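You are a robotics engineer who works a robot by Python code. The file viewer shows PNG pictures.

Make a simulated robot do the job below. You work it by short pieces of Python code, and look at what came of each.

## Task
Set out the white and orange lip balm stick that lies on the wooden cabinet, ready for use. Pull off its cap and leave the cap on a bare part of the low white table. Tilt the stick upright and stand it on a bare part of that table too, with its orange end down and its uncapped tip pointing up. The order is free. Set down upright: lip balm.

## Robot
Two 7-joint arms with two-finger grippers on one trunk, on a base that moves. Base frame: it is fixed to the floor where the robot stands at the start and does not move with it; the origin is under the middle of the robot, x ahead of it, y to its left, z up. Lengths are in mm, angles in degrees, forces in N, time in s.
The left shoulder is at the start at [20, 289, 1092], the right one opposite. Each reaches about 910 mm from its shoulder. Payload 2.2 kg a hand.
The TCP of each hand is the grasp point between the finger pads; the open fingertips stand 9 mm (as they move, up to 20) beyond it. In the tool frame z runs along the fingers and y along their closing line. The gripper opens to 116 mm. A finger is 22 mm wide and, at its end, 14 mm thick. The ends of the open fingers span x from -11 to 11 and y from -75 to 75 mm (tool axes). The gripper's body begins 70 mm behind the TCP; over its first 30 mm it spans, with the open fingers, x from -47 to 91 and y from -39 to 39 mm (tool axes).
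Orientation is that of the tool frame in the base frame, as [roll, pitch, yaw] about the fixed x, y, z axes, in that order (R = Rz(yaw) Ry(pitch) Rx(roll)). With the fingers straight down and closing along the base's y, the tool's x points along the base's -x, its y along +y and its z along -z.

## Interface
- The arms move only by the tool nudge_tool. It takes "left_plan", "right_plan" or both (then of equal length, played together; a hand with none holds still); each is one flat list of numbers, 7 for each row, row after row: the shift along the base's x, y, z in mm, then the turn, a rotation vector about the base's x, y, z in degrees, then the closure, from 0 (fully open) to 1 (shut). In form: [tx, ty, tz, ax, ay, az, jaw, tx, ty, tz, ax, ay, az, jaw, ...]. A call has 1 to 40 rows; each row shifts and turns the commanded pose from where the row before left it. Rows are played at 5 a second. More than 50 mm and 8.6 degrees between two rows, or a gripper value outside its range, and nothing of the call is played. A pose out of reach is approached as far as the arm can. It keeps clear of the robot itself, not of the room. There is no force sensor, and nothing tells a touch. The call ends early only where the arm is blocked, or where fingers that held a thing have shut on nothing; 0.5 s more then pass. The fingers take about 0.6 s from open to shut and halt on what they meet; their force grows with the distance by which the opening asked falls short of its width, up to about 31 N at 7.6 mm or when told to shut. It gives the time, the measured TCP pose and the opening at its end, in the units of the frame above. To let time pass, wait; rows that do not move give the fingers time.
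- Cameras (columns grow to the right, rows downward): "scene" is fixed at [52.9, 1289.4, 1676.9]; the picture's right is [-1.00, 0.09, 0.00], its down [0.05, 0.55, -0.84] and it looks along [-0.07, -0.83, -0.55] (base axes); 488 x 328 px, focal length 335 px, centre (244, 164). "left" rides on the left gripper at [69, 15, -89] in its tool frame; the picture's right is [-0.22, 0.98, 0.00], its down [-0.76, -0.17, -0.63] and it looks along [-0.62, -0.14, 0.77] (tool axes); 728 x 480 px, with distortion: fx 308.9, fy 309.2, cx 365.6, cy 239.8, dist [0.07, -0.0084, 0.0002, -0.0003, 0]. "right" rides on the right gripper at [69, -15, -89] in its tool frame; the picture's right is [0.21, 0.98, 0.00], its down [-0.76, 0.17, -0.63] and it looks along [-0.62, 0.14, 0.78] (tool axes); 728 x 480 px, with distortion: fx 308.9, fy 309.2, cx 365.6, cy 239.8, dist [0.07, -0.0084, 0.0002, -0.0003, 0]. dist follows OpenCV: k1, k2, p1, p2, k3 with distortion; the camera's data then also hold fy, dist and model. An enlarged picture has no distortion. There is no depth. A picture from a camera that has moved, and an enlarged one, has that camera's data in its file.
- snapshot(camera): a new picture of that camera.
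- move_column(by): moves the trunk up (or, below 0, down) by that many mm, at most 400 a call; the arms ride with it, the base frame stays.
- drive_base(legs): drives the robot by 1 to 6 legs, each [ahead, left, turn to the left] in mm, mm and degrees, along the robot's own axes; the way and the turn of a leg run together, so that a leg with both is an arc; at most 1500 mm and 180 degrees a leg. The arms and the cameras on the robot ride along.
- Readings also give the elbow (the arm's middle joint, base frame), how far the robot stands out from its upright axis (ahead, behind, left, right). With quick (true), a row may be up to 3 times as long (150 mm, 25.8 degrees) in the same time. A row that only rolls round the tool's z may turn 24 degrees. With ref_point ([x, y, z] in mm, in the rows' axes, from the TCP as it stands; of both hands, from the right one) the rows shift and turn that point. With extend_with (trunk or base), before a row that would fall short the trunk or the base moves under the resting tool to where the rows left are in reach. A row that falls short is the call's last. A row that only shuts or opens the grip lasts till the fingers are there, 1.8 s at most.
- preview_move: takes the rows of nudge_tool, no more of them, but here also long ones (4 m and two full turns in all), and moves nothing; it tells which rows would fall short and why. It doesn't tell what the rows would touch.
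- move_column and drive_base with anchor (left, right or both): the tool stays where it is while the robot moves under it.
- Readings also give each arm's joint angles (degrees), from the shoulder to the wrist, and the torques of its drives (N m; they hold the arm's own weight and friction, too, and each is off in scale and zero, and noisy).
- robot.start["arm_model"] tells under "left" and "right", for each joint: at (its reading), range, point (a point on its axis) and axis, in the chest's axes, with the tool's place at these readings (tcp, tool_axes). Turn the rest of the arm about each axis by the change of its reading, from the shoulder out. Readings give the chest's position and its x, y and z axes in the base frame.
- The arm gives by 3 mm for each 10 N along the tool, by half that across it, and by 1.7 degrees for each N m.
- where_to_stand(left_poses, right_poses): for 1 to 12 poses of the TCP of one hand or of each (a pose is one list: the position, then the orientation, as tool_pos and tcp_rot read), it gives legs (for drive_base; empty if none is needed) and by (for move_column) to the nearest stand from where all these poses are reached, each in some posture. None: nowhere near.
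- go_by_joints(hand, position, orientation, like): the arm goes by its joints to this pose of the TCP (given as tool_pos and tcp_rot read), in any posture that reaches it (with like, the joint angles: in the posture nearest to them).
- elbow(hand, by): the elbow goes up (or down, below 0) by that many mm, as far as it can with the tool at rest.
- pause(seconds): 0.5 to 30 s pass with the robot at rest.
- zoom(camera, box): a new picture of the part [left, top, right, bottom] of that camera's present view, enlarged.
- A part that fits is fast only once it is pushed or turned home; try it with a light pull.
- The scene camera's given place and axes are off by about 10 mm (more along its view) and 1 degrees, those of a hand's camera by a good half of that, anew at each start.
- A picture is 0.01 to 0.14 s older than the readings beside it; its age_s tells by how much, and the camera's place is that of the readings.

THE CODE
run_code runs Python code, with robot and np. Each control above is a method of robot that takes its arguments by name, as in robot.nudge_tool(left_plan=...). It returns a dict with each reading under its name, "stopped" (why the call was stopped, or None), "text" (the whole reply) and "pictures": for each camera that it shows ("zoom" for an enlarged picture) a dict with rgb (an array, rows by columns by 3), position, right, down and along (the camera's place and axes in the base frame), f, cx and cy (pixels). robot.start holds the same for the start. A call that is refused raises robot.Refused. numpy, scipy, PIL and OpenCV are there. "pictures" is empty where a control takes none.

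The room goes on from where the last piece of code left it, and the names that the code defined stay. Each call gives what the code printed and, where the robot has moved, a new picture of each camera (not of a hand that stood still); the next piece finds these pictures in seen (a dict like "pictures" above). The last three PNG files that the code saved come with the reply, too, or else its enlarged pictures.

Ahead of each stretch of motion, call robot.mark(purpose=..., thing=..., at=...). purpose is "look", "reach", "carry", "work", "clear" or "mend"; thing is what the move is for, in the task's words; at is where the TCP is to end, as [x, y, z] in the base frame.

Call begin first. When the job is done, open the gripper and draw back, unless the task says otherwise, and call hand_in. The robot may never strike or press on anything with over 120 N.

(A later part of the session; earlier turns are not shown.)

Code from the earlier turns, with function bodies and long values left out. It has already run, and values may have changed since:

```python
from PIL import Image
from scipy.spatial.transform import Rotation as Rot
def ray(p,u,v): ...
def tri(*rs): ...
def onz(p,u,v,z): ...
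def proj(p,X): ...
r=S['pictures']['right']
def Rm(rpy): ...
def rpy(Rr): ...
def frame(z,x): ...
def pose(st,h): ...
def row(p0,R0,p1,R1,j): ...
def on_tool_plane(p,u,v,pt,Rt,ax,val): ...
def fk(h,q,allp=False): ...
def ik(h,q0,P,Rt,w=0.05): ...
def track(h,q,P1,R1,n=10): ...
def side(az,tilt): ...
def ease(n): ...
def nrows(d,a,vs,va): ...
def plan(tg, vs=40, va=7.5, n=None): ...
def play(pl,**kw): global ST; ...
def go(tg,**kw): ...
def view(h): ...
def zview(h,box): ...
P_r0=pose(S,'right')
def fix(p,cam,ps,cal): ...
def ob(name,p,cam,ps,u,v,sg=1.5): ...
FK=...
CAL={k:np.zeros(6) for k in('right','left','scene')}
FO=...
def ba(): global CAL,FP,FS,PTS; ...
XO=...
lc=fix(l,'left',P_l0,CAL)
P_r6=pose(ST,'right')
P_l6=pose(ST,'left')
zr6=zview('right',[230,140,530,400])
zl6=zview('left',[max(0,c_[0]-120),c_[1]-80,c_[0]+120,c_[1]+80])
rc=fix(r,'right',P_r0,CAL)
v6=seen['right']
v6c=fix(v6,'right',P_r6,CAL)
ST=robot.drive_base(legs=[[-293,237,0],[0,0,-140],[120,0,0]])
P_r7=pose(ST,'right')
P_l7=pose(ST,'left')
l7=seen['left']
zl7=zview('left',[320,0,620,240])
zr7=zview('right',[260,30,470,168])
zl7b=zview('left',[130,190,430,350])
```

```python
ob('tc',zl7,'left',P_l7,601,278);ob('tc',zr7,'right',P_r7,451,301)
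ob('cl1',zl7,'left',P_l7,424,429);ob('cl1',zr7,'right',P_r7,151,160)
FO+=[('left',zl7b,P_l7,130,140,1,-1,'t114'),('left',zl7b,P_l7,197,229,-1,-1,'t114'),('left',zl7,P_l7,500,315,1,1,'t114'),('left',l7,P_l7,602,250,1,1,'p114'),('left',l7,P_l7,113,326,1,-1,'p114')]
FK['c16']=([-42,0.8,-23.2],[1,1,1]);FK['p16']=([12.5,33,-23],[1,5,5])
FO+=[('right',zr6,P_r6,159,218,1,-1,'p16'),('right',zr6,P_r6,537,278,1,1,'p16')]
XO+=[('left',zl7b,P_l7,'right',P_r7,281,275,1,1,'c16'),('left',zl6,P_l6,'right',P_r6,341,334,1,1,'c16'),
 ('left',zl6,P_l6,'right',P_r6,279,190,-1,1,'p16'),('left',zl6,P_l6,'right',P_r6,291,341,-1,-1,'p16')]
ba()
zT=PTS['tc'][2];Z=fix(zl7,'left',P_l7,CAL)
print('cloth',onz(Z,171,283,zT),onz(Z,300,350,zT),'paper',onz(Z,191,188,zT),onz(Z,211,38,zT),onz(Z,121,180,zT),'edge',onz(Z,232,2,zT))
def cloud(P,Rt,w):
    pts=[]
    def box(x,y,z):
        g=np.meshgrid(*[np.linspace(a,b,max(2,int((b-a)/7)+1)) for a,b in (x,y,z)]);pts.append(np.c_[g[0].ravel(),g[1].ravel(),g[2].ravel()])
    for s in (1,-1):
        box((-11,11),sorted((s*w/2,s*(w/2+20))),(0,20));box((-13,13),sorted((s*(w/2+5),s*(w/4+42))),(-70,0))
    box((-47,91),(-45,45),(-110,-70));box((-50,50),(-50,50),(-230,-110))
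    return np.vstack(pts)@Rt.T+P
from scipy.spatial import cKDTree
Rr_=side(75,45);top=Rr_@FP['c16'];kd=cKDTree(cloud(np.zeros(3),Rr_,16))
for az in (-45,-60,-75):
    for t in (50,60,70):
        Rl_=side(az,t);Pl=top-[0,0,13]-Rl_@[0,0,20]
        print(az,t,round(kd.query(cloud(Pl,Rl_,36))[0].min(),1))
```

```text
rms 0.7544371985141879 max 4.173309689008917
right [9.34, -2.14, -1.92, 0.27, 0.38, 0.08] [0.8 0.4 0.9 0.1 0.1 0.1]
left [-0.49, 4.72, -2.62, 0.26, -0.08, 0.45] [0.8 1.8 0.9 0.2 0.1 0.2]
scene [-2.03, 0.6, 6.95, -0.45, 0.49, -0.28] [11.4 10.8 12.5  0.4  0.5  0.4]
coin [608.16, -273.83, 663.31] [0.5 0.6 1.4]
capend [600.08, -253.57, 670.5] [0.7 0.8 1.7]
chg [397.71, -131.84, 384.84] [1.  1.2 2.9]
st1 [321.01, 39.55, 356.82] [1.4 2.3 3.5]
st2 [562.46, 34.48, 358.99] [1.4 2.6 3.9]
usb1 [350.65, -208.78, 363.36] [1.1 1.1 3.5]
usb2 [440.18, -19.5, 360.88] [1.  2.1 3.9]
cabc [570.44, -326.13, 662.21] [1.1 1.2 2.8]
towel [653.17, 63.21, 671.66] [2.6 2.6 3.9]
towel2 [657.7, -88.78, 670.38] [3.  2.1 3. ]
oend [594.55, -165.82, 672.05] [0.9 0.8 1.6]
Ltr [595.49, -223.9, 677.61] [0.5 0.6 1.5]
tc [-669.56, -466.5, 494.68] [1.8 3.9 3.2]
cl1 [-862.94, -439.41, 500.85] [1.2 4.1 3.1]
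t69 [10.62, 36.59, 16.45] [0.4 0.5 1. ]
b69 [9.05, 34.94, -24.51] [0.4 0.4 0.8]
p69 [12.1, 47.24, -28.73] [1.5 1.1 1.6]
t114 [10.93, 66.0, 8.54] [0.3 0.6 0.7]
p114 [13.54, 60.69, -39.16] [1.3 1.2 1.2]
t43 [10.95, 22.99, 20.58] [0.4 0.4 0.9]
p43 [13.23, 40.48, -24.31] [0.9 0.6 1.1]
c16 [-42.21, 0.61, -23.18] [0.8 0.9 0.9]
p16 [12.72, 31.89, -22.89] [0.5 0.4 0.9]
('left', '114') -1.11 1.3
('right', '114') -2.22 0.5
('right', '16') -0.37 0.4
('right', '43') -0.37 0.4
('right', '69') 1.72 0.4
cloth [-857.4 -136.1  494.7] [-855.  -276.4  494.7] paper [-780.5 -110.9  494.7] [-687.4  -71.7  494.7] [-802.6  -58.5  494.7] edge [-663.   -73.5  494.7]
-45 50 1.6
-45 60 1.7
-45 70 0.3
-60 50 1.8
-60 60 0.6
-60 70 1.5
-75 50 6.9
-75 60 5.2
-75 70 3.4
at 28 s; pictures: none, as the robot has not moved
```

```python
robot.mark(purpose='carry',thing='lip balm stick',at=[-887,-15,669])
ST=robot.move_column(by=-150);print(ST['text'])
P_r8=pose(ST,'right');P_l8=pose(ST,'left')
zl8=zview('left',[340,40,700,280]);zr8=zview('right',[260,90,470,228])
print('frame front',onz(fix(zr7,'right',P_r7,CAL),487,371,490))
def cloud(P,Rt,w):
    pts=[]
    def box(x,y,z):
        g=np.meshgrid(*[np.linspace(a,b,max(2,int((b-a)/5)+1)) for a,b in (x,y,z)]);pts.append(np.c_[g[0].ravel(),g[1].ravel(),g[2].ravel()])
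    for s in (1,-1):
        box((-11,11),sorted((s*w/2,s*(w/2+20))),(0,20));box((-13,13),sorted((s*(w/2+5),s*(w/4+40))),(-70,0))
    box((-47,91),(-40,40),(-110,-70));box((-47,47),(-47,47),(-230,-110))
    return np.vstack(pts)@Rt.T+P
Rr_=side(90,45);top=Rr_@FP['c16'];kd=cKDTree(cloud(np.zeros(3),Rr_,16))
for az in (-60,-70,-80,-90):
    o=[]
    for t in (45,50,55,60):
        Rl_=side(az,t);Pl=top-[0,0,11]-Rl_@[0,0,20]
        o.append(round(kd.query(cloud(Pl,Rl_,36))[0].min(),1))
    print(90-az,o)
```

```text
t: 30.8
left_tool_pos: [-730.5, -49.5, 804.6]
left_tcp_rot: [179.9, -0.1, 42.0]
left_width: 114.4
left_joint angles: [110.7, -0.2, 80.3, 93.7, 110.2, 79.5, -89.7]
left_joint torques: [23.74, 2.75, 6.64, -4.12, 0.08, 0.15, -0.16]
left_elbow: [-482.5, -276.6, 1065.4]
right_tool_pos: [-888.2, -14.3, 670.2]
right_tcp_rot: [179.9, 45.2, 107.0]
right_width: 16.1
right_joint angles: [118.7, 45.5, 29.9, 116.0, -23.9, -5.2, -67.3]
right_joint torques: [13.6, -2.08, 9.2, -1.13, 0.37, 0.33, -0.09]
right_elbow: [-941.3, 377.6, 1044.4]
trunk travel left (down, up): [-85.0, 405.0]
robot x, y, heading: [-378.7, 153.8, -138.5]
stands out: [520.0, 311.0, 345.0, 624.0]
chest position: [-388.1, 155.0, 940.7]
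chest axes: [[-0.745, -0.6671, -0.0041], [0.667, -0.745, 0.0027], [-0.0049, -0.0007, 1.0]]
frame front [-598.8 -540.4  490. ]
150 [np.float64(7.5), np.float64(7.9), np.float64(7.1), np.float64(6.2)]
160 [np.float64(12.0), np.float64(11.6), np.float64(10.7), np.float64(9.8)]
170 [np.float64(16.7), np.float64(16.1), np.float64(15.2), np.float64(14.2)]
180 [np.float64(21.4), np.float64(20.5), np.float64(19.6), np.float64(18.6)]
at 31 s; pictures: scene, right, left, 056_zoom.png, 057_zoom.png
```

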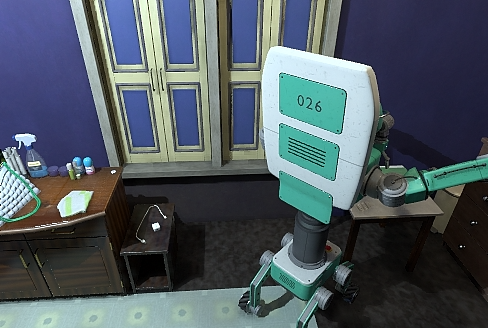

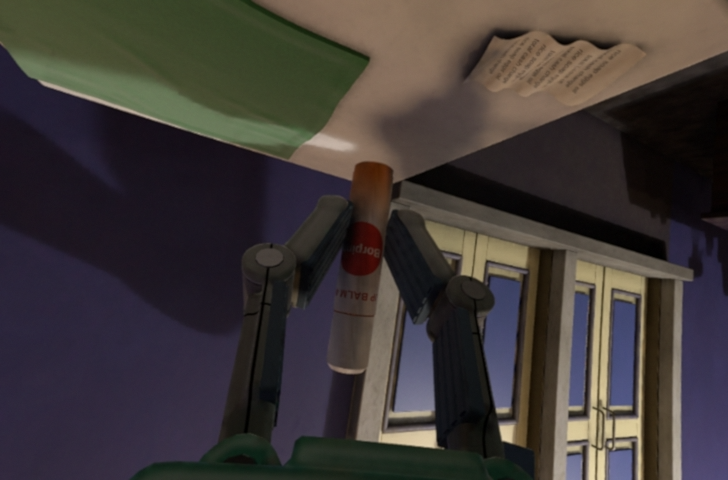

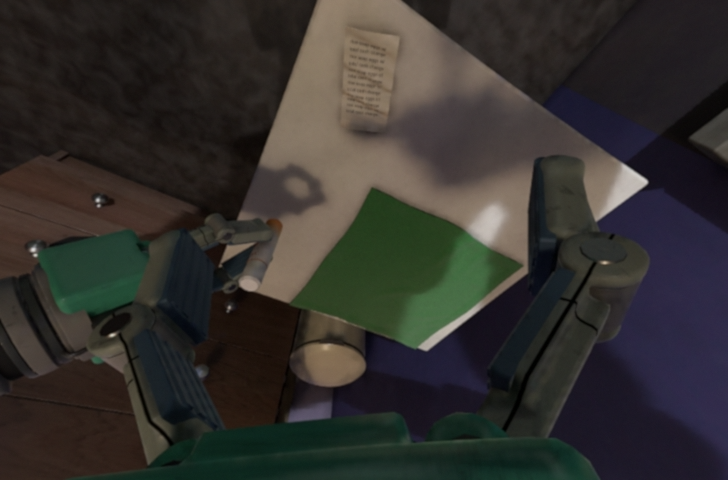

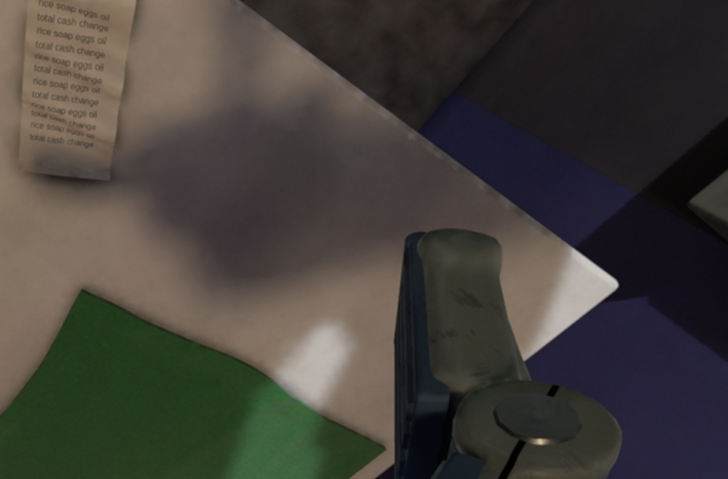

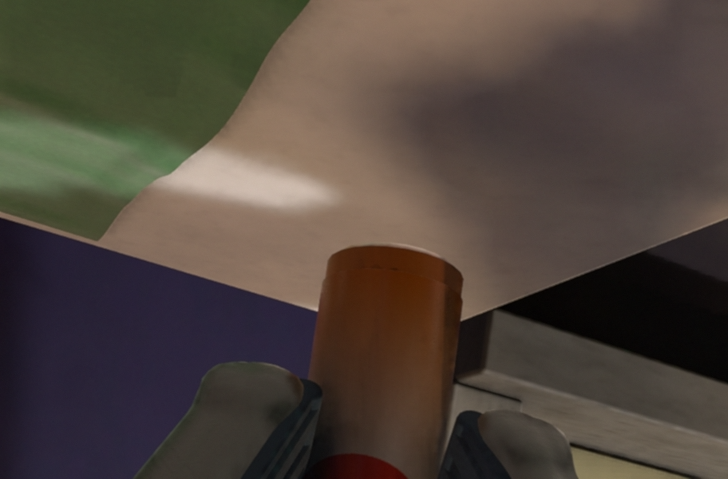

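```python
l8=seen['left'];r8=seen['right']
zr8b=zview('right',[350,0,660,204])
ob('tc',zl8,'left',P_l8,618,285);ob('cl1',zl8,'left',P_l8,386,448);ob('cl1',zr8,'right',P_r8,99,240)
ob('cl2',zl7,'left',P_l7,171,283);ob('cl2',zl8,'left',P_l8,82,289);ob('cl2',r8,'right',P_r8,369.5,57,1)
ba()
HD=-138.5
RR=side(100+HD,45);RL=side(-70+HD,50)
oend_t=np.array([19.6,-0.9,38.4]);top_t=FP['c16'].copy()
spot=np.array([-765,-215,496.])
PR=spot+[0,0,50]-RR@oend_t
top=PR+RR@top_t
PLg=top-[0,0,11]-RL@[0,0,20];PL=PLg-RL[:,2]*30+[0,0,5]
print(PR,top,PLg,PL)
pl=plan({'right':(PR,RR,None),'left':(PL,RL,0.65)})
print(robot.preview_move(**pl)['text'],len(pl['left_plan'])//7)
def walk(h,rows):
    p,Rr=pose(ST,h);o=[]
    for r_ in np.reshape(rows,(-1,7)):
        p=p+r_[:3];Rr=Rot.from_rotvec(r_[3:6],degrees=True).as_matrix()@Rr;o.append((p,Rr,max(16,114*(1-r_[6]))))
    return o
def clear(pl):
    for a_,b_ in zip(walk('right',pl['right_plan']),walk('left',pl['left_plan'])):
        st_=a_[0]+np.linspace(oend_t,top_t,20)@a_[1].T;cl=cloud(*b_)
        print(round(cKDTree(cloud(*a_)).query(cl)[0].min()),round(cKDTree(st_).query(cl)[0].min()-9),end=' | ')
clear(pl);print()
Cc=np.array(ST['chest position']);Ca=np.array(ST['chest axes']).T
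track('right',np.array(ST['right_joint angles']),Ca.T@(PR-Cc),Ca.T@RR)
track('left',np.array(ST['left_joint angles']),Ca.T@(PL-Cc),Ca.T@RL)
```

```text
rms 0.7438133732034495 max 4.145019058798951
right [9.37, -2.15, -1.86, 0.26, 0.35, 0.09] [0.7 0.4 0.8 0.1 0.1 0.1]
left [-0.58, 5.53, -2.43, 0.38, -0.1, 0.51] [0.8 1.7 0.9 0.2 0.1 0.2]
scene [-1.96, -0.1, 6.04, -0.47, 0.48, -0.28] [11.4 10.8 12.1  0.4  0.4  0.4]
coin [608.14, -273.85, 663.54] [0.5 0.6 1.4]
capend [600.06, -253.62, 670.73] [0.7 0.8 1.7]
chg [398.02, -132.11, 385.66] [0.9 1.1 2.8]
st1 [321.46, 39.06, 357.57] [1.4 2.2 3.4]
st2 [562.49, 33.8, 360.14] [1.5 2.7 3.9]
usb1 [351.01, -208.9, 364.23] [1.1 1.1 3.4]
usb2 [440.44, -20.1, 361.94] [1.  2.1 3.9]
cabc [570.42, -326.11, 662.39] [1.1 1.2 2.8]
towel [653.07, 62.68, 671.88] [2.6 2.6 3.9]
towel2 [657.57, -89.12, 670.79] [3.  2.1 3. ]
oend [594.47, -166.02, 672.43] [0.9 0.8 1.6]
Ltr [595.46, -223.95, 677.89] [0.5 0.6 1.4]
tc [-671.02, -464.11, 496.92] [1.5 3.6 2.9]
cl1 [-862.98, -435.36, 504.61] [0.9 2.8 2. ]
cl2 [-857.08, -133.84, 500.46] [0.9 1.5 1.6]
t69 [10.62, 36.57, 16.43] [0.5 0.5 1. ]
b69 [9.05, 34.94, -24.5] [0.4 0.4 0.8]
p69 [12.1, 47.24, -28.71] [1.5 1.1 1.5]
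t114 [10.93, 65.96, 8.53] [0.3 0.6 0.7]
p114 [13.4, 60.81, -38.98] [1.2 1.2 1.2]
t43 [10.95, 22.96, 20.4] [0.5 0.4 0.9]
p43 [13.35, 40.41, -24.44] [0.9 0.6 1. ]
c16 [-42.27, 0.58, -23.15] [0.8 0.9 0.8]
p16 [12.77, 31.88, -22.87] [0.5 0.4 0.9]
('left', '114') -0.64 1.2
('right', '114') -2.23 0.4
('right', '16') -0.4 0.4
('right', '43') -0.4 0.4
('right', '69') 1.71 0.4
[-774.8 -206.   587. ] [-763.9 -214.   633.3] [-752.6 -220.1  637.6] [-735.7 -229.3  665.6]
left hand would fall short: row 13 (row 13: joint 7 at its end (1 is at the shoulder); short by 6.0 mm and 2.0 degrees; another posture of the arm reaches the last pose; with extend_with the robot looks for a place from which the rows are in reach) 13
72 109 | 69 106 | 66 102 | 63 97 | 59 90 | 55 82 | 52 73 | 48 64 | 44 55 | 40 44 | 38 32 | 36 26 | 36 23 | 
right q [ 88.2  15.1  56.5  74.2 -24.4 -34.7 -84.9] err 0.0 elbow [ 373.4 -355.6  -24.9] wrist [ 554.5 -134.3 -204.2]
left q [ 107.2   25.1   47.6  104.9   89.    12.9 -170. ] err 5.2 elbow [345.8 424.8  81.8] wrist [ 463.8  177.8 -115.6]
at 31 s; pictures: scene, 059_zoom.png
```

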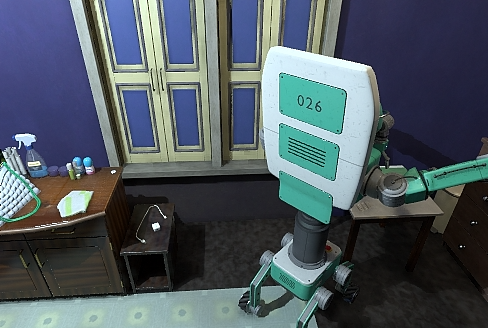

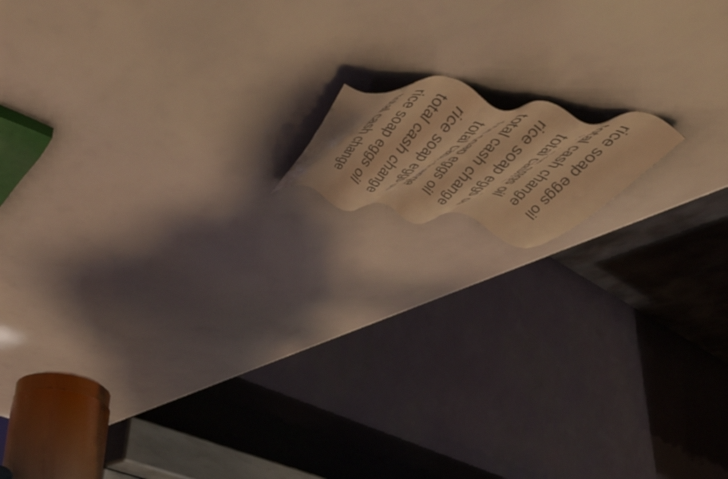

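```python
for ar,al in ((120,-50),(115,-55)):
    RR=side(ar+HD,45);RL=side(al+HD,50)
    spot=np.array([-762,-215,497.])
    PR=spot+[0,0,50]-RR@oend_t
    top=PR+RR@top_t
    PLg=top-[0,0,11]-RL@[0,0,20];PL=PLg-RL[:,2]*30+[0,0,5]
    pl=plan({'right':(PR,RR,None),'left':(PL,RL,0.65)})
    ex={'right_plan':pl['right_plan']+[0,0,0,0,0,0,.93]*2,'left_plan':pl['left_plan']+[float(x) for x in PLg-PL]+[0,0,0,.65]+[0,0,45,0,0,0,.65]}
    print(robot.preview_move(**ex)['text'],len(pl['left_plan'])//7)
    clear(pl);print()
    track('right',np.array(ST['right_joint angles']),Ca.T@(PR-Cc),Ca.T@RR)
    track('left',np.array(ST['left_joint angles']),Ca.T@(PL-Cc),Ca.T@RL)
```

```text
every row is in reach 11
72 108 | 68 103 | 64 96 | 60 88 | 55 79 | 51 68 | 47 57 | 43 46 | 39 34 | 37 27 | 36 23 | 
right q [  84.5    7.8   59.5   56.3  -23.9  -58.6 -100.9] err 0.0 elbow [ 377.  -308.6  -47.6] wrist [ 604.7 -113.8 -203.1]
left q [  97.1   30.1   62.2  112.6   50.7   35.1 -124.5] err 0.0 elbow [343.6 450.1  27.3] wrist [ 418.8  152.8 -113.7]
every row is in reach 12
72 108 | 69 104 | 65 98 | 61 92 | 57 84 | 53 75 | 49 65 | 46 55 | 42 44 | 39 34 | 37 27 | 36 23 | 
right q [ 85.4  10.1  59.1  61.5 -23.9 -52.5 -96.9] err 0.0 elbow [ 376.5 -323.5  -41.7] wrist [ 592.2 -120.1 -203.1]
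left q [  97.    31.    62.3  110.9   57.2   31.3 -135.3] err 0.0 elbow [341.  455.3  26.7] wrist [ 430.3  161.7 -113.7]
at 31 s; pictures: scene
```

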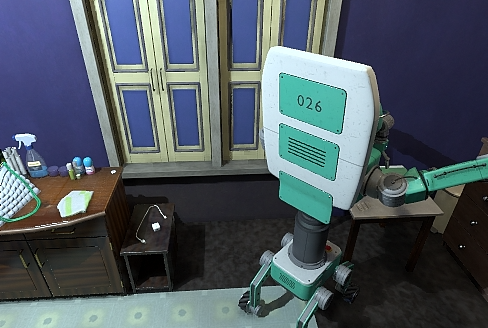

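```python
robot.mark(purpose='reach',thing='cap of the lip balm',at=[float(round(x)) for x in PLg])
play(pl)
P_r9=pose(ST,'right');P_l9=pose(ST,'left')
zr9=zview('right',[230,130,530,430]);zl9=zview('left',[215,30,515,330]);zl9b=zview('left',[0,0,728,260])
```

```text
t: 34.4
left_tool_pos: [-727.6, -221.2, 668.0]
left_tcp_rot: [180.0, 40.1, -13.5]
left_width: 38.9
left_joint angles: [97.1, 31.7, 62.7, 112.5, 55.6, 32.2, -133.9]
left_joint torques: [24.93, -1.48, 7.04, -0.45, -0.3, -0.57, -0.16]
left_elbow: [-337.9, -415.7, 968.8]
right_tool_pos: [-773.8, -208.3, 589.5]
right_tcp_rot: [-179.6, 45.0, 156.4]
right_width: 16.1
right_joint angles: [85.7, 11.1, 59.9, 63.6, -25.3, -51.3, -95.8]
right_joint torques: [20.37, 1.56, 9.73, -1.38, 0.97, -0.07, -0.07]
right_elbow: [-889.4, 149.9, 899.5]
left joints allow a turn about the tool's z of: [190.0, -360.0]
right joints allow a turn about the tool's z of: [310.0, -90.0]
trunk travel left (down, up): [-85.0, 405.0]
robot x, y, heading: [-378.7, 153.8, -138.5]
stands out: [649.0, 312.0, 533.0, 416.0]
chest position: [-387.3, 151.4, 941.0]
chest axes: [[-0.745, -0.6671, -0.0049], [0.6671, -0.745, -0.0005], [-0.0033, -0.0036, 1.0]]
at 34 s; pictures: scene, right, left, 066_zoom.png, 067_zoom.png, 068_zoom.png
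```

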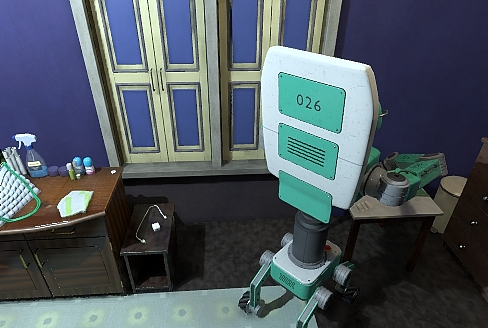

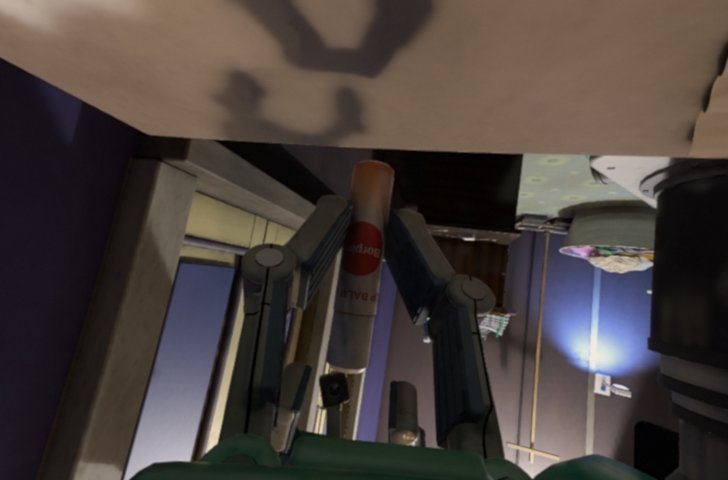

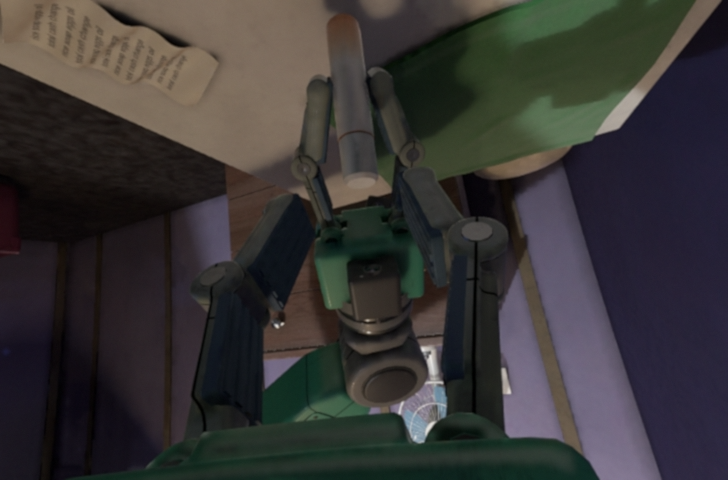

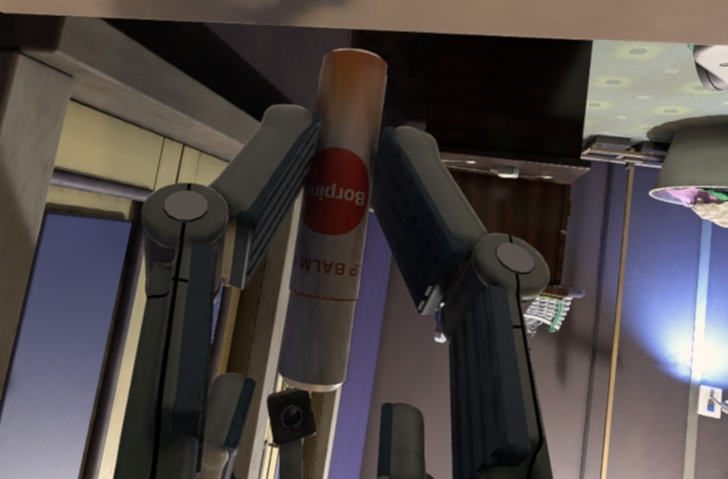

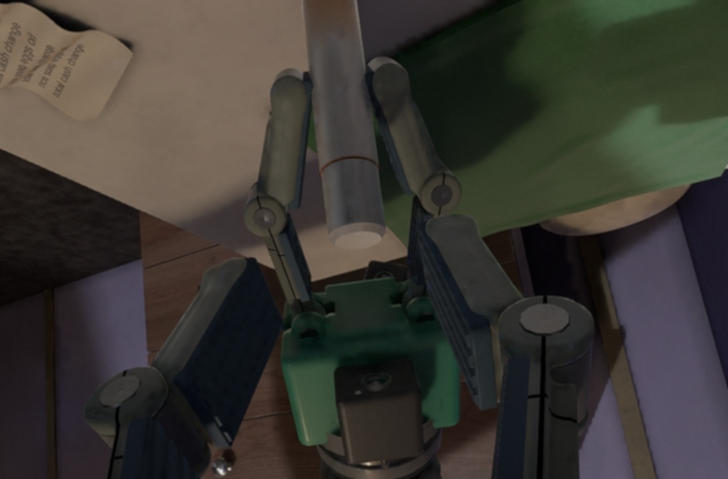

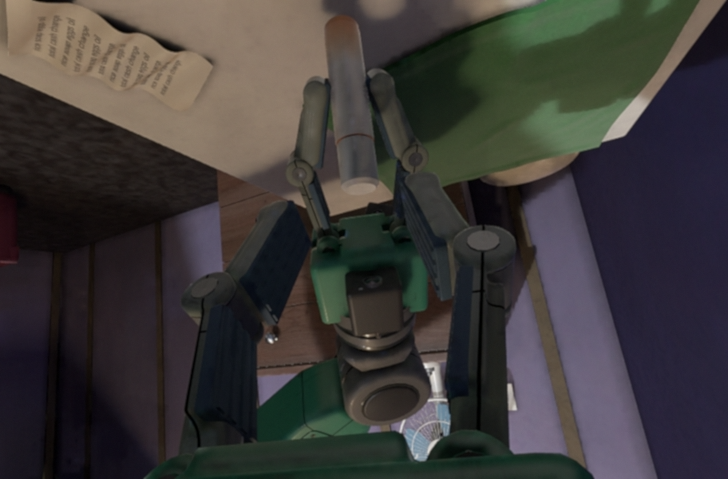

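```python
l9=seen['left'];r9=seen['right']
FK['t39']=([10.9,20.8,20.5],[0.5,0.7,1]);FK['p39']=([13,39.3,-24],[1,1,1.5])
FO+=[('left',zl9,P_l9,257,259,1,-1,'t39'),('left',zl9,P_l9,283,327,-1,-1,'t39'),('left',zl9,P_l9,420,222,1,1,'t39'),('left',zl9,P_l9,119,390,1,-1,'p39'),('left',zl9,P_l9,545,319,1,1,'p39')]
XO+=[('left',zl9,P_l9,'right',P_r9,358,240,1,1,'c16'),('left',zl9,P_l9,'right',P_r9,264,217,-1,1,'p16'),('left',zl9,P_l9,'right',P_r9,441,195,-1,-1,'p16'),
('right',zr9,P_r9,'left',P_l9,253,381,1,1,'t39'),('right',zr9,P_r9,'left',P_l9,381,405,1,-1,'t39')]
ob('tc',r9,'right',P_r9,148,135,1)
ba()
top=P_r9[0]+P_r9[1]@(FP['c16']+[0,FS[('right','16')],0])
print('top',top,'in left tool',P_l9[1].T@(top-P_l9[0]))
for c,p,ps,h,hp,u,v_,sx,sy,k in XO[-5:]: print(k,sx,sy,(proj(fix(p,c,ps,CAL),hp[0]+hp[1]@(FP[k]*[sx,sy,1]+[0,FS[(h,k[1:])],0]))-[u,v_]))
def bright(p,name,g=0.6): Image.fromarray((255*(p['rgb']/255.)**g).astype(np.uint8)).save(name)
bright(zview('left',[270,0,470,250]),'a.png');bright(zview('right',[260,290,460,450]),'b.png')
```

```text
rms 0.7592016051189326 max 3.6078920698224124
right [8.74, -2.09, -0.94, 0.26, 0.37, 0.04] [0.6 0.4 0.6 0.1 0.1 0.1]
left [-1.12, 4.87, -1.62, 0.35, -0.11, 0.48] [0.5 0.6 0.6 0.1 0.1 0.1]
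scene [-2.22, -0.26, 6.19, -0.44, 0.42, -0.32] [11.4 10.8 12.2  0.4  0.4  0.4]
coin [608.19, -273.45, 663.06] [0.5 0.5 1.2]
capend [600.06, -253.26, 670.19] [0.7 0.8 1.6]
chg [398.36, -131.95, 384.99] [0.9 1.1 2.6]
st1 [321.6, 39.29, 356.53] [1.4 2.2 3.3]
st2 [562.42, 33.67, 359.93] [1.4 2.7 3.8]
usb1 [351.32, -208.61, 363.28] [1.1 1.1 3.3]
usb2 [440.67, -20.06, 361.38] [1.  2.1 3.9]
cabc [570.57, -325.59, 661.74] [1.1 1.3 2.8]
towel [652.86, 62.27, 671.94] [2.5 2.6 3.8]
towel2 [657.34, -89.28, 670.63] [2.9 2.1 2.9]
oend [594.5, -166.08, 672.45] [0.9 0.7 1.5]
Ltr [595.5, -223.69, 677.68] [0.5 0.5 1.3]
tc [-671.96, -462.83, 498.76] [1.3 2.3 1.7]
cl1 [-862.8, -434.43, 505.15] [0.8 2.7 1.8]
cl2 [-857.11, -133.7, 501.06] [0.8 1.5 1.5]
t69 [10.55, 36.3, 16.55] [0.4 0.5 0.9]
b69 [8.98, 34.71, -24.06] [0.4 0.3 0.6]
p69 [11.99, 46.89, -28.25] [1.4 1.1 1.5]
t114 [10.84, 65.44, 8.62] [0.3 0.5 0.6]
p114 [13.26, 60.34, -38.52] [1.2 1.1 1.1]
t43 [10.89, 22.82, 20.51] [0.5 0.4 0.8]
p43 [13.32, 40.08, -24.11] [0.9 0.6 0.9]
c16 [-42.01, 0.6, -22.92] [0.7 0.4 0.5]
p16 [12.7, 31.51, -22.59] [0.4 0.3 0.4]
t39 [10.72, 20.46, 17.77] [0.4 0.2 0.8]
p39 [12.93, 37.78, -25.14] [0.8 0.7 1. ]
('left', '114') -1.02 0.5
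('left', '39') -0.5 0.4
('right', '114') -2.22 0.4
('right', '16') -0.71 0.3
('right', '43') -0.42 0.4
('right', '69') 1.71 0.4
top [-761.4 -213.7  635.4] in left tool [-5.5  0.6 47.2]
c16 1 1 [-0.1  0. ]
p16 -1 1 [-0.9  0. ]
p16 -1 -1 [-0.4 -0. ]
t39 1 1 [0.3 0.2]
t39 1 -1 [ 0.5 -1.4]
at 34 s; pictures: a.png, b.png
```

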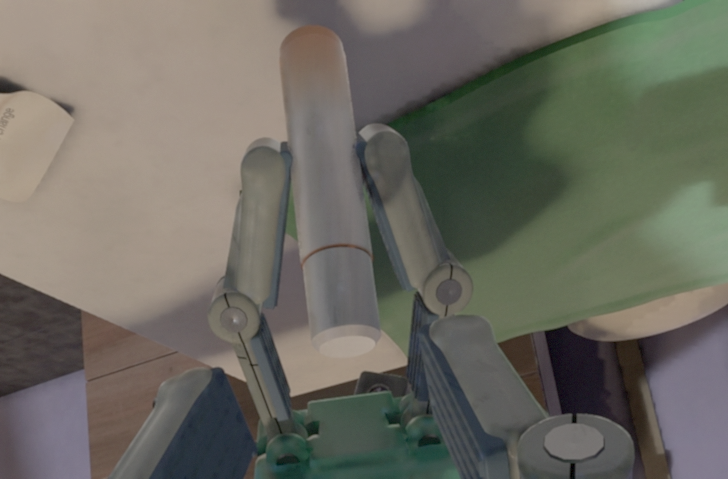

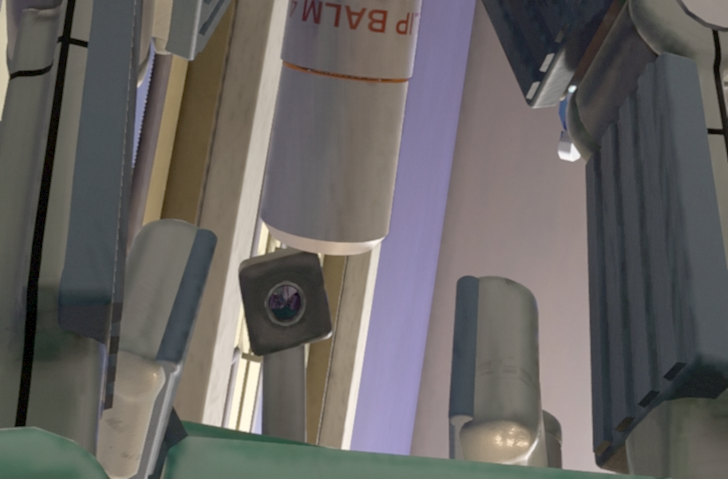

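```python
PLg=top-[0,0,11]-P_l9[1]@[0,-0.5,19.5]
robot.mark(purpose='reach',thing='cap of the lip balm',at=[float(round(x)) for x in PLg])
pl=plan({'left':(PLg,P_l9[1],0.74)},vs=12)
print(robot.preview_move(**pl)['text'])
play(pl)
P_r10=pose(ST,'right');P_l10=pose(ST,'left')
top=P_r10[0]+P_r10[1]@(FP['c16']+[0,FS[('right','16')],0]);print(PLg,'cap middle in left tool',P_l10[1].T@(top-[0,0,11]-P_l10[0]))
zl10=zview('left',[260,50,480,300]);zr10=zview('right',[260,270,460,430])
bright(zl10,'a.png');bright(zr10,'b.png')
```

```text
every row is in reach
t: 35.9
left_tool_pos: [-750.8, -215.5, 639.2]
left_tcp_rot: [-179.8, 40.0, -13.1]
left_width: 30.2
left_joint angles: [92.5, 27.9, 63.4, 106.6, 54.0, 31.2, -134.3]
left_joint torques: [25.09, -0.41, 7.26, -0.23, -0.36, -0.56, -0.18]
left_elbow: [-359.6, -406.7, 947.8]
right_tool_pos: [-774.0, -208.5, 589.9]
right_tcp_rot: [-179.6, 45.0, 156.4]
right_width: 16.1
right_joint angles: [85.5, 11.0, 59.9, 63.3, -25.4, -51.3, -96.0]
right_joint torques: [19.42, 0.89, 9.44, -1.69, 0.91, -0.26, -0.13]
right_elbow: [-887.7, 151.6, 899.8]
left joints allow a turn about the tool's z of: [190.0, -360.0]
trunk travel left (down, up): [-85.0, 405.0]
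robot x, y, heading: [-378.7, 153.8, -138.5]
stands out: [650.0, 312.0, 510.0, 415.0]
chest position: [-387.0, 152.1, 943.5]
chest axes: [[-0.745, -0.6671, -0.005], [0.6671, -0.745, -0.0006], [-0.0033, -0.0038, 1.0]]
[-749.3 -217.1  639.3] cap middle in left tool [ 0.9  0.9 18. ]
at 36 s; pictures: scene, left, a.png, b.png
```

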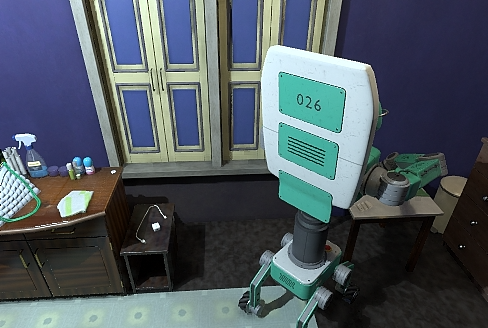

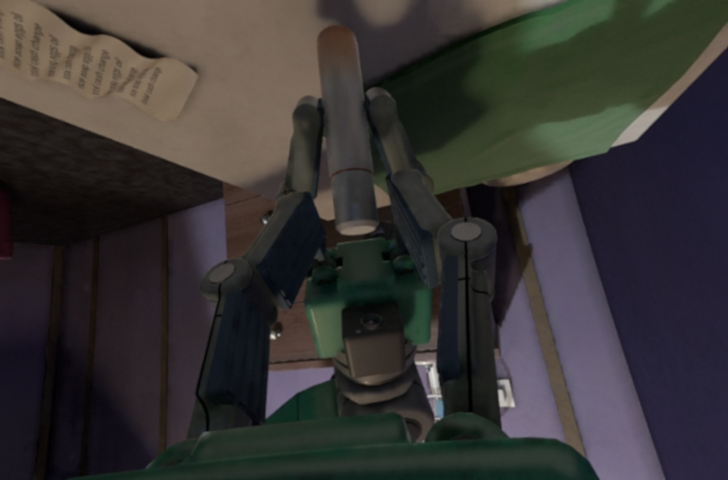

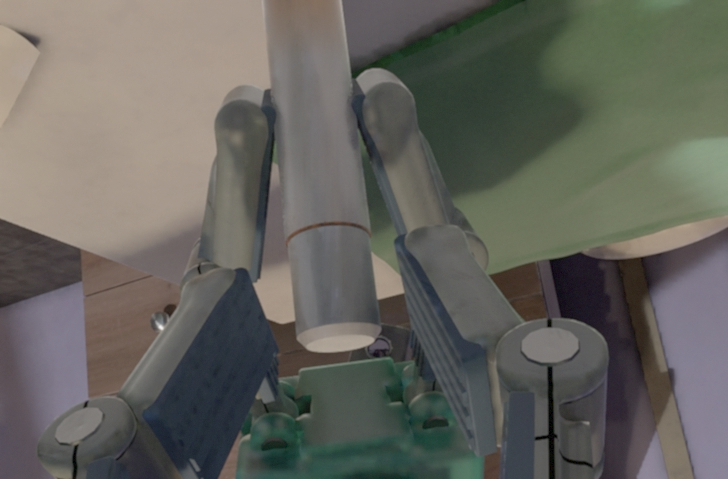

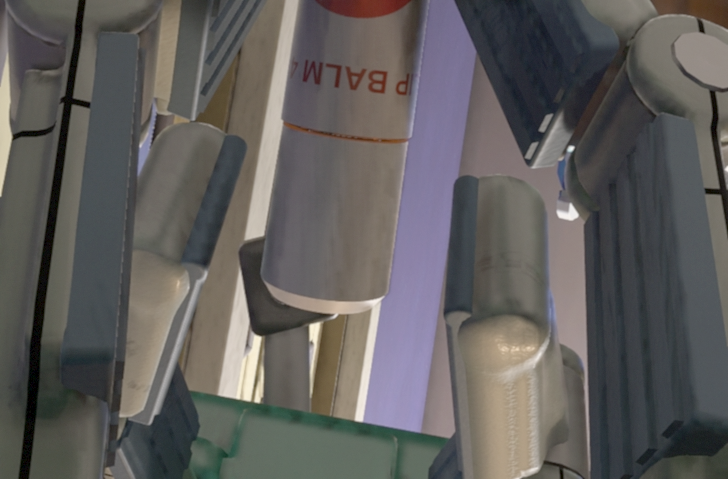

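```python
d=P_l10[1]@[0,0.7,-0.5]
play({'left_plan':[float(x) for x in d]+[0,0,0,0.79, 0,0,0,0,0,0,0.85, 0,0,0,0,0,0,0.93, 0,0,0,0,0,0,0.93]})
P_r11=pose(ST,'right');P_l11=pose(ST,'left')
zl11=zview('left',[260,10,480,300]);zr11=zview('right',[230,140,530,400])
bright(zl11,'a.png');bright(zr11,'b.png')
```

```text
t: 37.7
left_tool_pos: [-750.0, -217.2, 639.1]
left_tcp_rot: [179.9, 39.9, -13.5]
left_width: 16.4
left_joint angles: [92.7, 28.0, 63.3, 106.8, 53.8, 31.3, -134.3]
left_joint torques: [26.17, -1.46, 7.31, -0.01, -0.31, -0.71, -0.15]
left_elbow: [-357.3, -406.0, 947.7]
right_tool_pos: [-773.8, -208.3, 589.5]
right_tcp_rot: [-179.6, 45.0, 156.4]
right_width: 16.1
right_joint angles: [85.5, 11.0, 59.9, 63.3, -25.4, -51.3, -95.9]
right_joint torques: [19.9, 1.75, 9.64, -1.58, 0.99, -0.09, -0.13]
right_elbow: [-886.3, 149.3, 899.6]
left joints allow a turn about the tool's z of: [190.0, -360.0]
trunk travel left (down, up): [-85.0, 405.0]
robot x, y, heading: [-378.7, 153.8, -138.5]
stands out: [649.0, 312.0, 511.0, 416.0]
chest position: [-387.2, 152.2, 943.3]
chest axes: [[-0.745, -0.667, -0.005], [0.6671, -0.745, -0.0004], [-0.0034, -0.0036, 1.0]]
at 38 s; pictures: scene, left, a.png, b.png
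```

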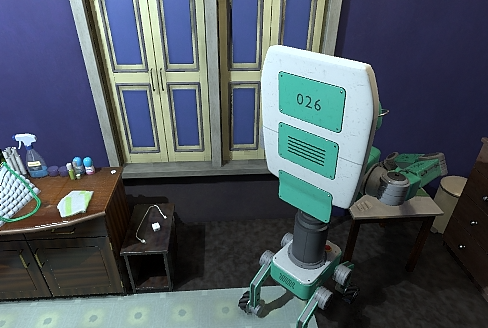

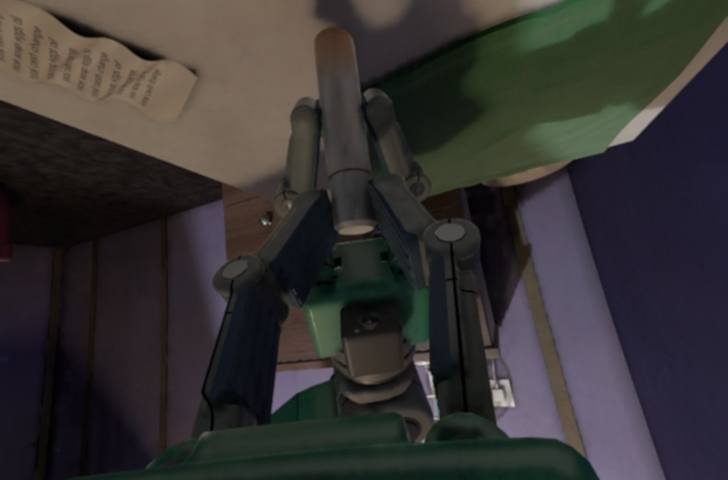

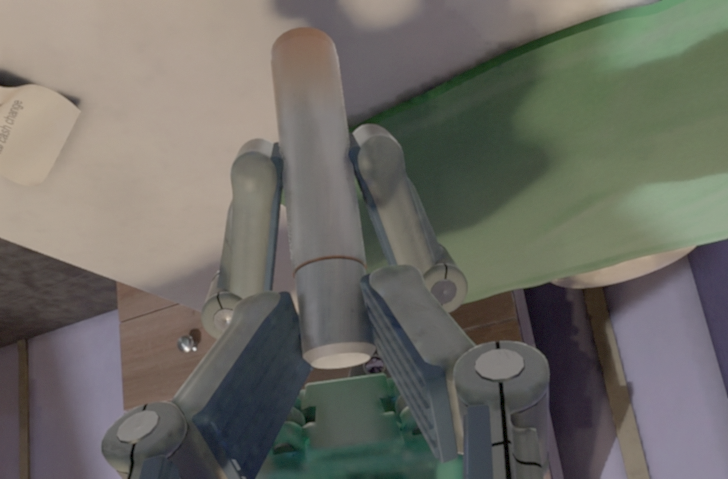

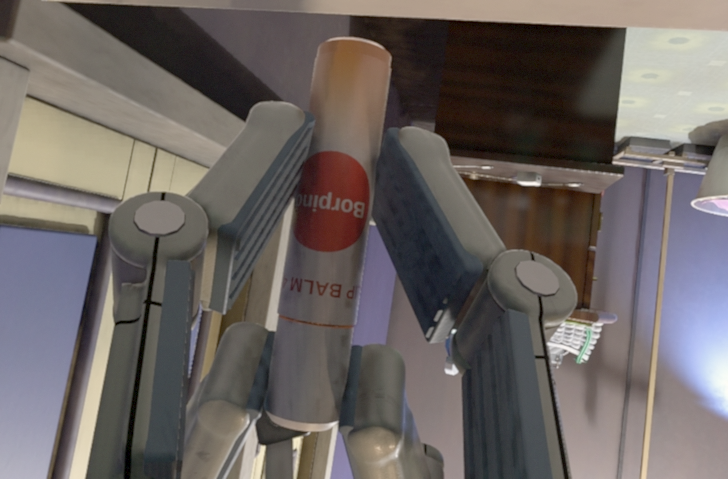

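```python
ax=P_r11[1]@(FP['c16']-oend_t);ax/=np.linalg.norm(ax);print(np.round(ax,3).tolist())
robot.mark(purpose='work',thing='cap of the lip balm',at=[float(round(x)) for x in P_l11[0]+ax*40])
go({'left':(P_l11[0]+ax*12,P_l11[1],None)},vs=3.5)
P_r12=pose(ST,'right');P_l12=pose(ST,'left')
zl12=zview('left',[260,10,480,300]);zr12=zview('right',[230,140,530,440])
bright(zl12,'a.png');bright(zr12,'b.png')
```

```text
[0.011, 0.019, 1.0]
t: 39.0
left_tool_pos: [-750.0, -217.1, 650.9]
left_tcp_rot: [180.0, 39.9, -13.6]
left_width: 16.4
left_joint angles: [94.4, 28.2, 63.1, 107.7, 55.4, 31.4, -134.4]
left_joint torques: [26.21, -1.21, 6.91, -0.74, -0.25, -0.57, -0.19]
left_elbow: [-357.8, -406.6, 954.7]
right_tool_pos: [-773.7, -208.3, 589.4]
right_tcp_rot: [-179.6, 45.0, 156.4]
right_width: 16.1
right_joint angles: [85.5, 11.0, 59.9, 63.4, -25.4, -51.2, -95.9]
right_joint torques: [20.07, 1.42, 9.67, -1.92, 1.03, -0.23, -0.15]
right_elbow: [-886.3, 149.3, 899.6]
left joints allow a turn about the tool's z of: [190.0, -360.0]
trunk travel left (down, up): [-85.0, 405.0]
robot x, y, heading: [-378.7, 153.8, -138.5]
stands out: [649.0, 312.0, 512.0, 416.0]
chest position: [-387.2, 152.2, 943.3]
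chest axes: [[-0.745, -0.667, -0.005], [0.667, -0.745, -0.0004], [-0.0034, -0.0036, 1.0]]
at 39 s; pictures: scene, left, a.png, b.png
```

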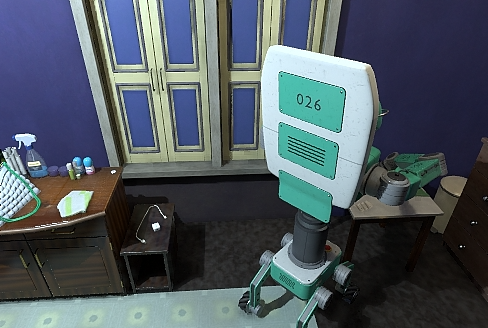

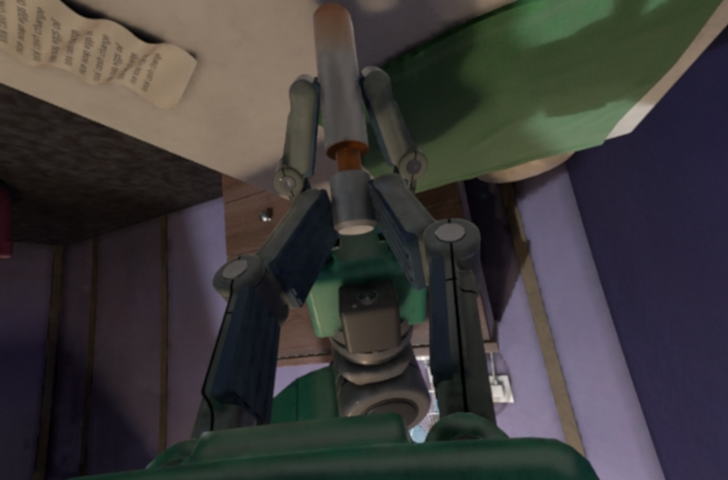

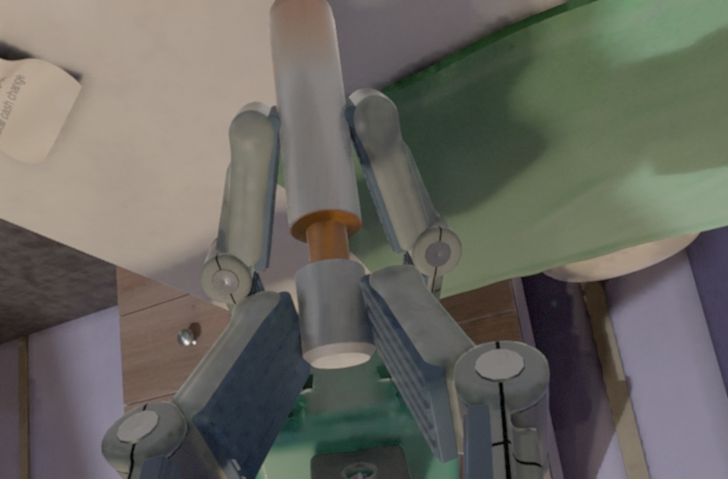

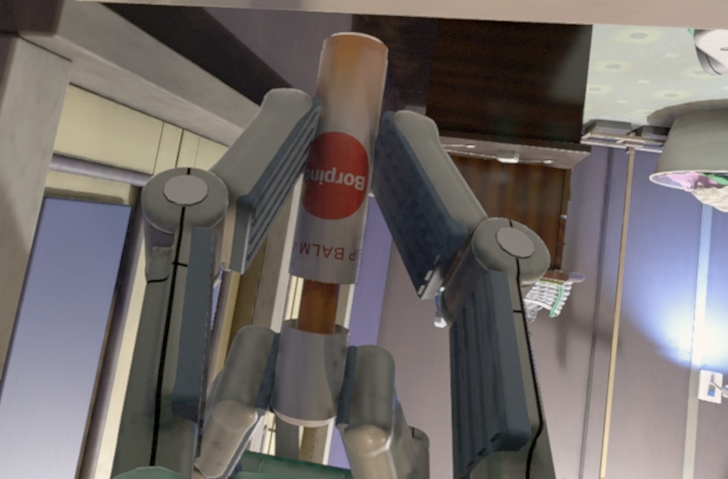

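```python
cap_top_l=P_l11[1].T@(P_r11[0]+P_r11[1]@(FP['c16']+[0,FS[('right','16')],0])-P_l11[0])
cap_ax_l=P_l11[1].T@ax
cap_bot_l=cap_top_l-22.3*cap_ax_l
print(cap_top_l,cap_bot_l)
def upright(Rt,a_tool):
    a=Rt@a_tool;a/=np.linalg.norm(a);k=np.cross(a,[0,0,1.]);return Rot.from_rotvec(k/np.linalg.norm(k)*np.arcsin(np.linalg.norm(k))).as_matrix()@Rt
RLc=upright(P_l12[1],cap_ax_l)
PLc=np.array([-758,-335,499+22])-RLc@cap_bot_l
p0=P_l12[0];p1=p0+ax*20
ctl=np.array([p1,p1+[3,0,40],[PLc[0],PLc[1],p1[2]+30],PLc])
ts=np.linspace(0,1,400)[:,None];cv_=(1-ts)**3*ctl[0]+3*(1-ts)**2*ts*ctl[1]+3*(1-ts)*ts**2*ctl[2]+ts**3*ctl[3]
sl=np.r_[0,np.cumsum(np.linalg.norm(np.diff(cv_,axis=0),axis=1))]
w=np.array([.5,.7,1,1,1,1,1,1,.7,.3]);ss=np.cumsum(w)/w.sum()
wp=[p0,p0+ax*8,p1]+[np.array([np.interp(s*sl[-1],sl,cv_[:,k]) for k in range(3)]) for s in ss]
rv=Rot.from_matrix(RLc@P_l12[1].T).as_rotvec(degrees=True);fr=np.r_[0,0,w/w.sum()]
rows=[]
for i in range(len(wp)-1): rows+=[float(x) for x in np.r_[wp[i+1]-wp[i],rv*fr[i],0.93]]
clear({'left_plan':rows,'right_plan':[0,0,0,0,0,0,.93]*(len(rows)//7)})
pv=robot.preview_move(left_plan=rows)['text'];print(pv)
assert pv.startswith('every')
robot.mark(purpose='carry',thing='cap of the lip balm',at=[float(round(x)) for x in PLc-[0,0,22]])
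play({'left_plan':rows})
P_r13=pose(ST,'right');P_l13=pose(ST,'left')
```

```text
[-6.8 -0.8 10.5] [ 7.4 -0.4 27.7]
24 0 | 18 7 | 19 18 | 29 27 | 39 33 | 49 44 | 56 51 | 50 58 | 53 67 | 53 71 | 57 72 | 61 72 | every row is in reach
t: 42.5
left_tool_pos: [-746.5, -339.7, 547.8]
left_tcp_rot: [-178.6, 39.9, -12.6]
left_width: 16.4
left_joint angles: [97.9, 20.2, 34.8, 85.8, 38.8, -2.0, -112.5]
left_joint torques: [29.52, -1.03, 4.61, -3.26, 0.08, -0.25, -0.14]
left_elbow: [-393.1, -388.2, 965.8]
right_tool_pos: [-773.6, -208.0, 589.6]
right_tcp_rot: [180.0, 45.0, 156.3]
right_width: 16.1
right_joint angles: [85.8, 11.1, 59.8, 63.7, -25.3, -51.3, -95.6]
right_joint torques: [19.76, 1.34, 9.64, -2.03, 0.99, -0.2, -0.14]
right_elbow: [-890.6, 149.5, 902.1]
left joints allow a turn about the tool's z of: [170.0, -320.0]
trunk travel left (down, up): [-85.0, 405.0]
robot x, y, heading: [-378.7, 153.8, -138.5]
stands out: [650.0, 312.0, 479.0, 416.0]
chest position: [-387.9, 151.9, 942.7]
chest axes: [[-0.745, -0.6671, -0.0053], [0.6671, -0.745, -0.0007], [-0.0035, -0.004, 1.0]]
at 43 s; pictures: scene, left
```

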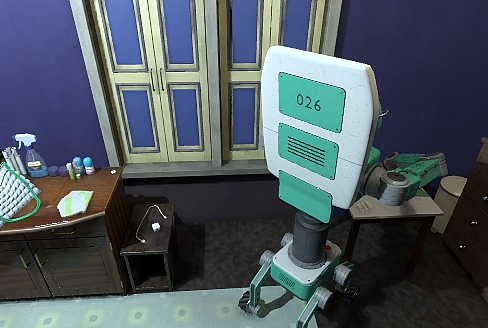

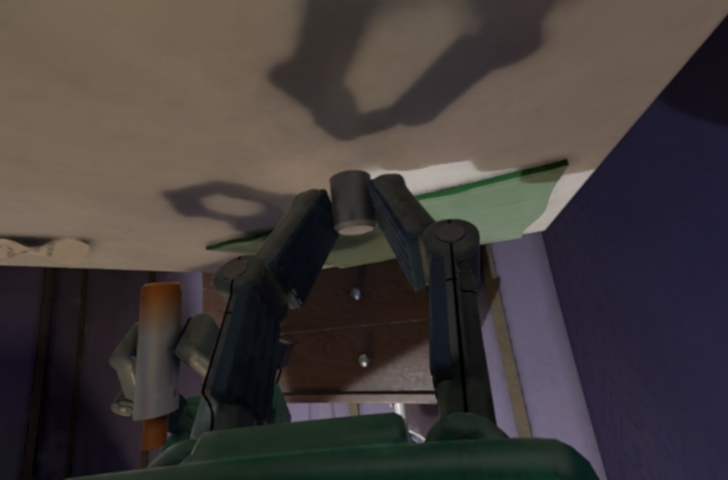

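```python
l13=seen['left']
zl13=zview('left',[60,225,300,470]);zl13b=zview('left',[480,130,660,250]);zr13=zview('right',[0,60,420,400])
bright(zl13,'a.png');bright(zl13b,'b.png');bright(zr13,'c.png')
```

```text
at 43 s; pictures: a.png, b.png, c.png
```

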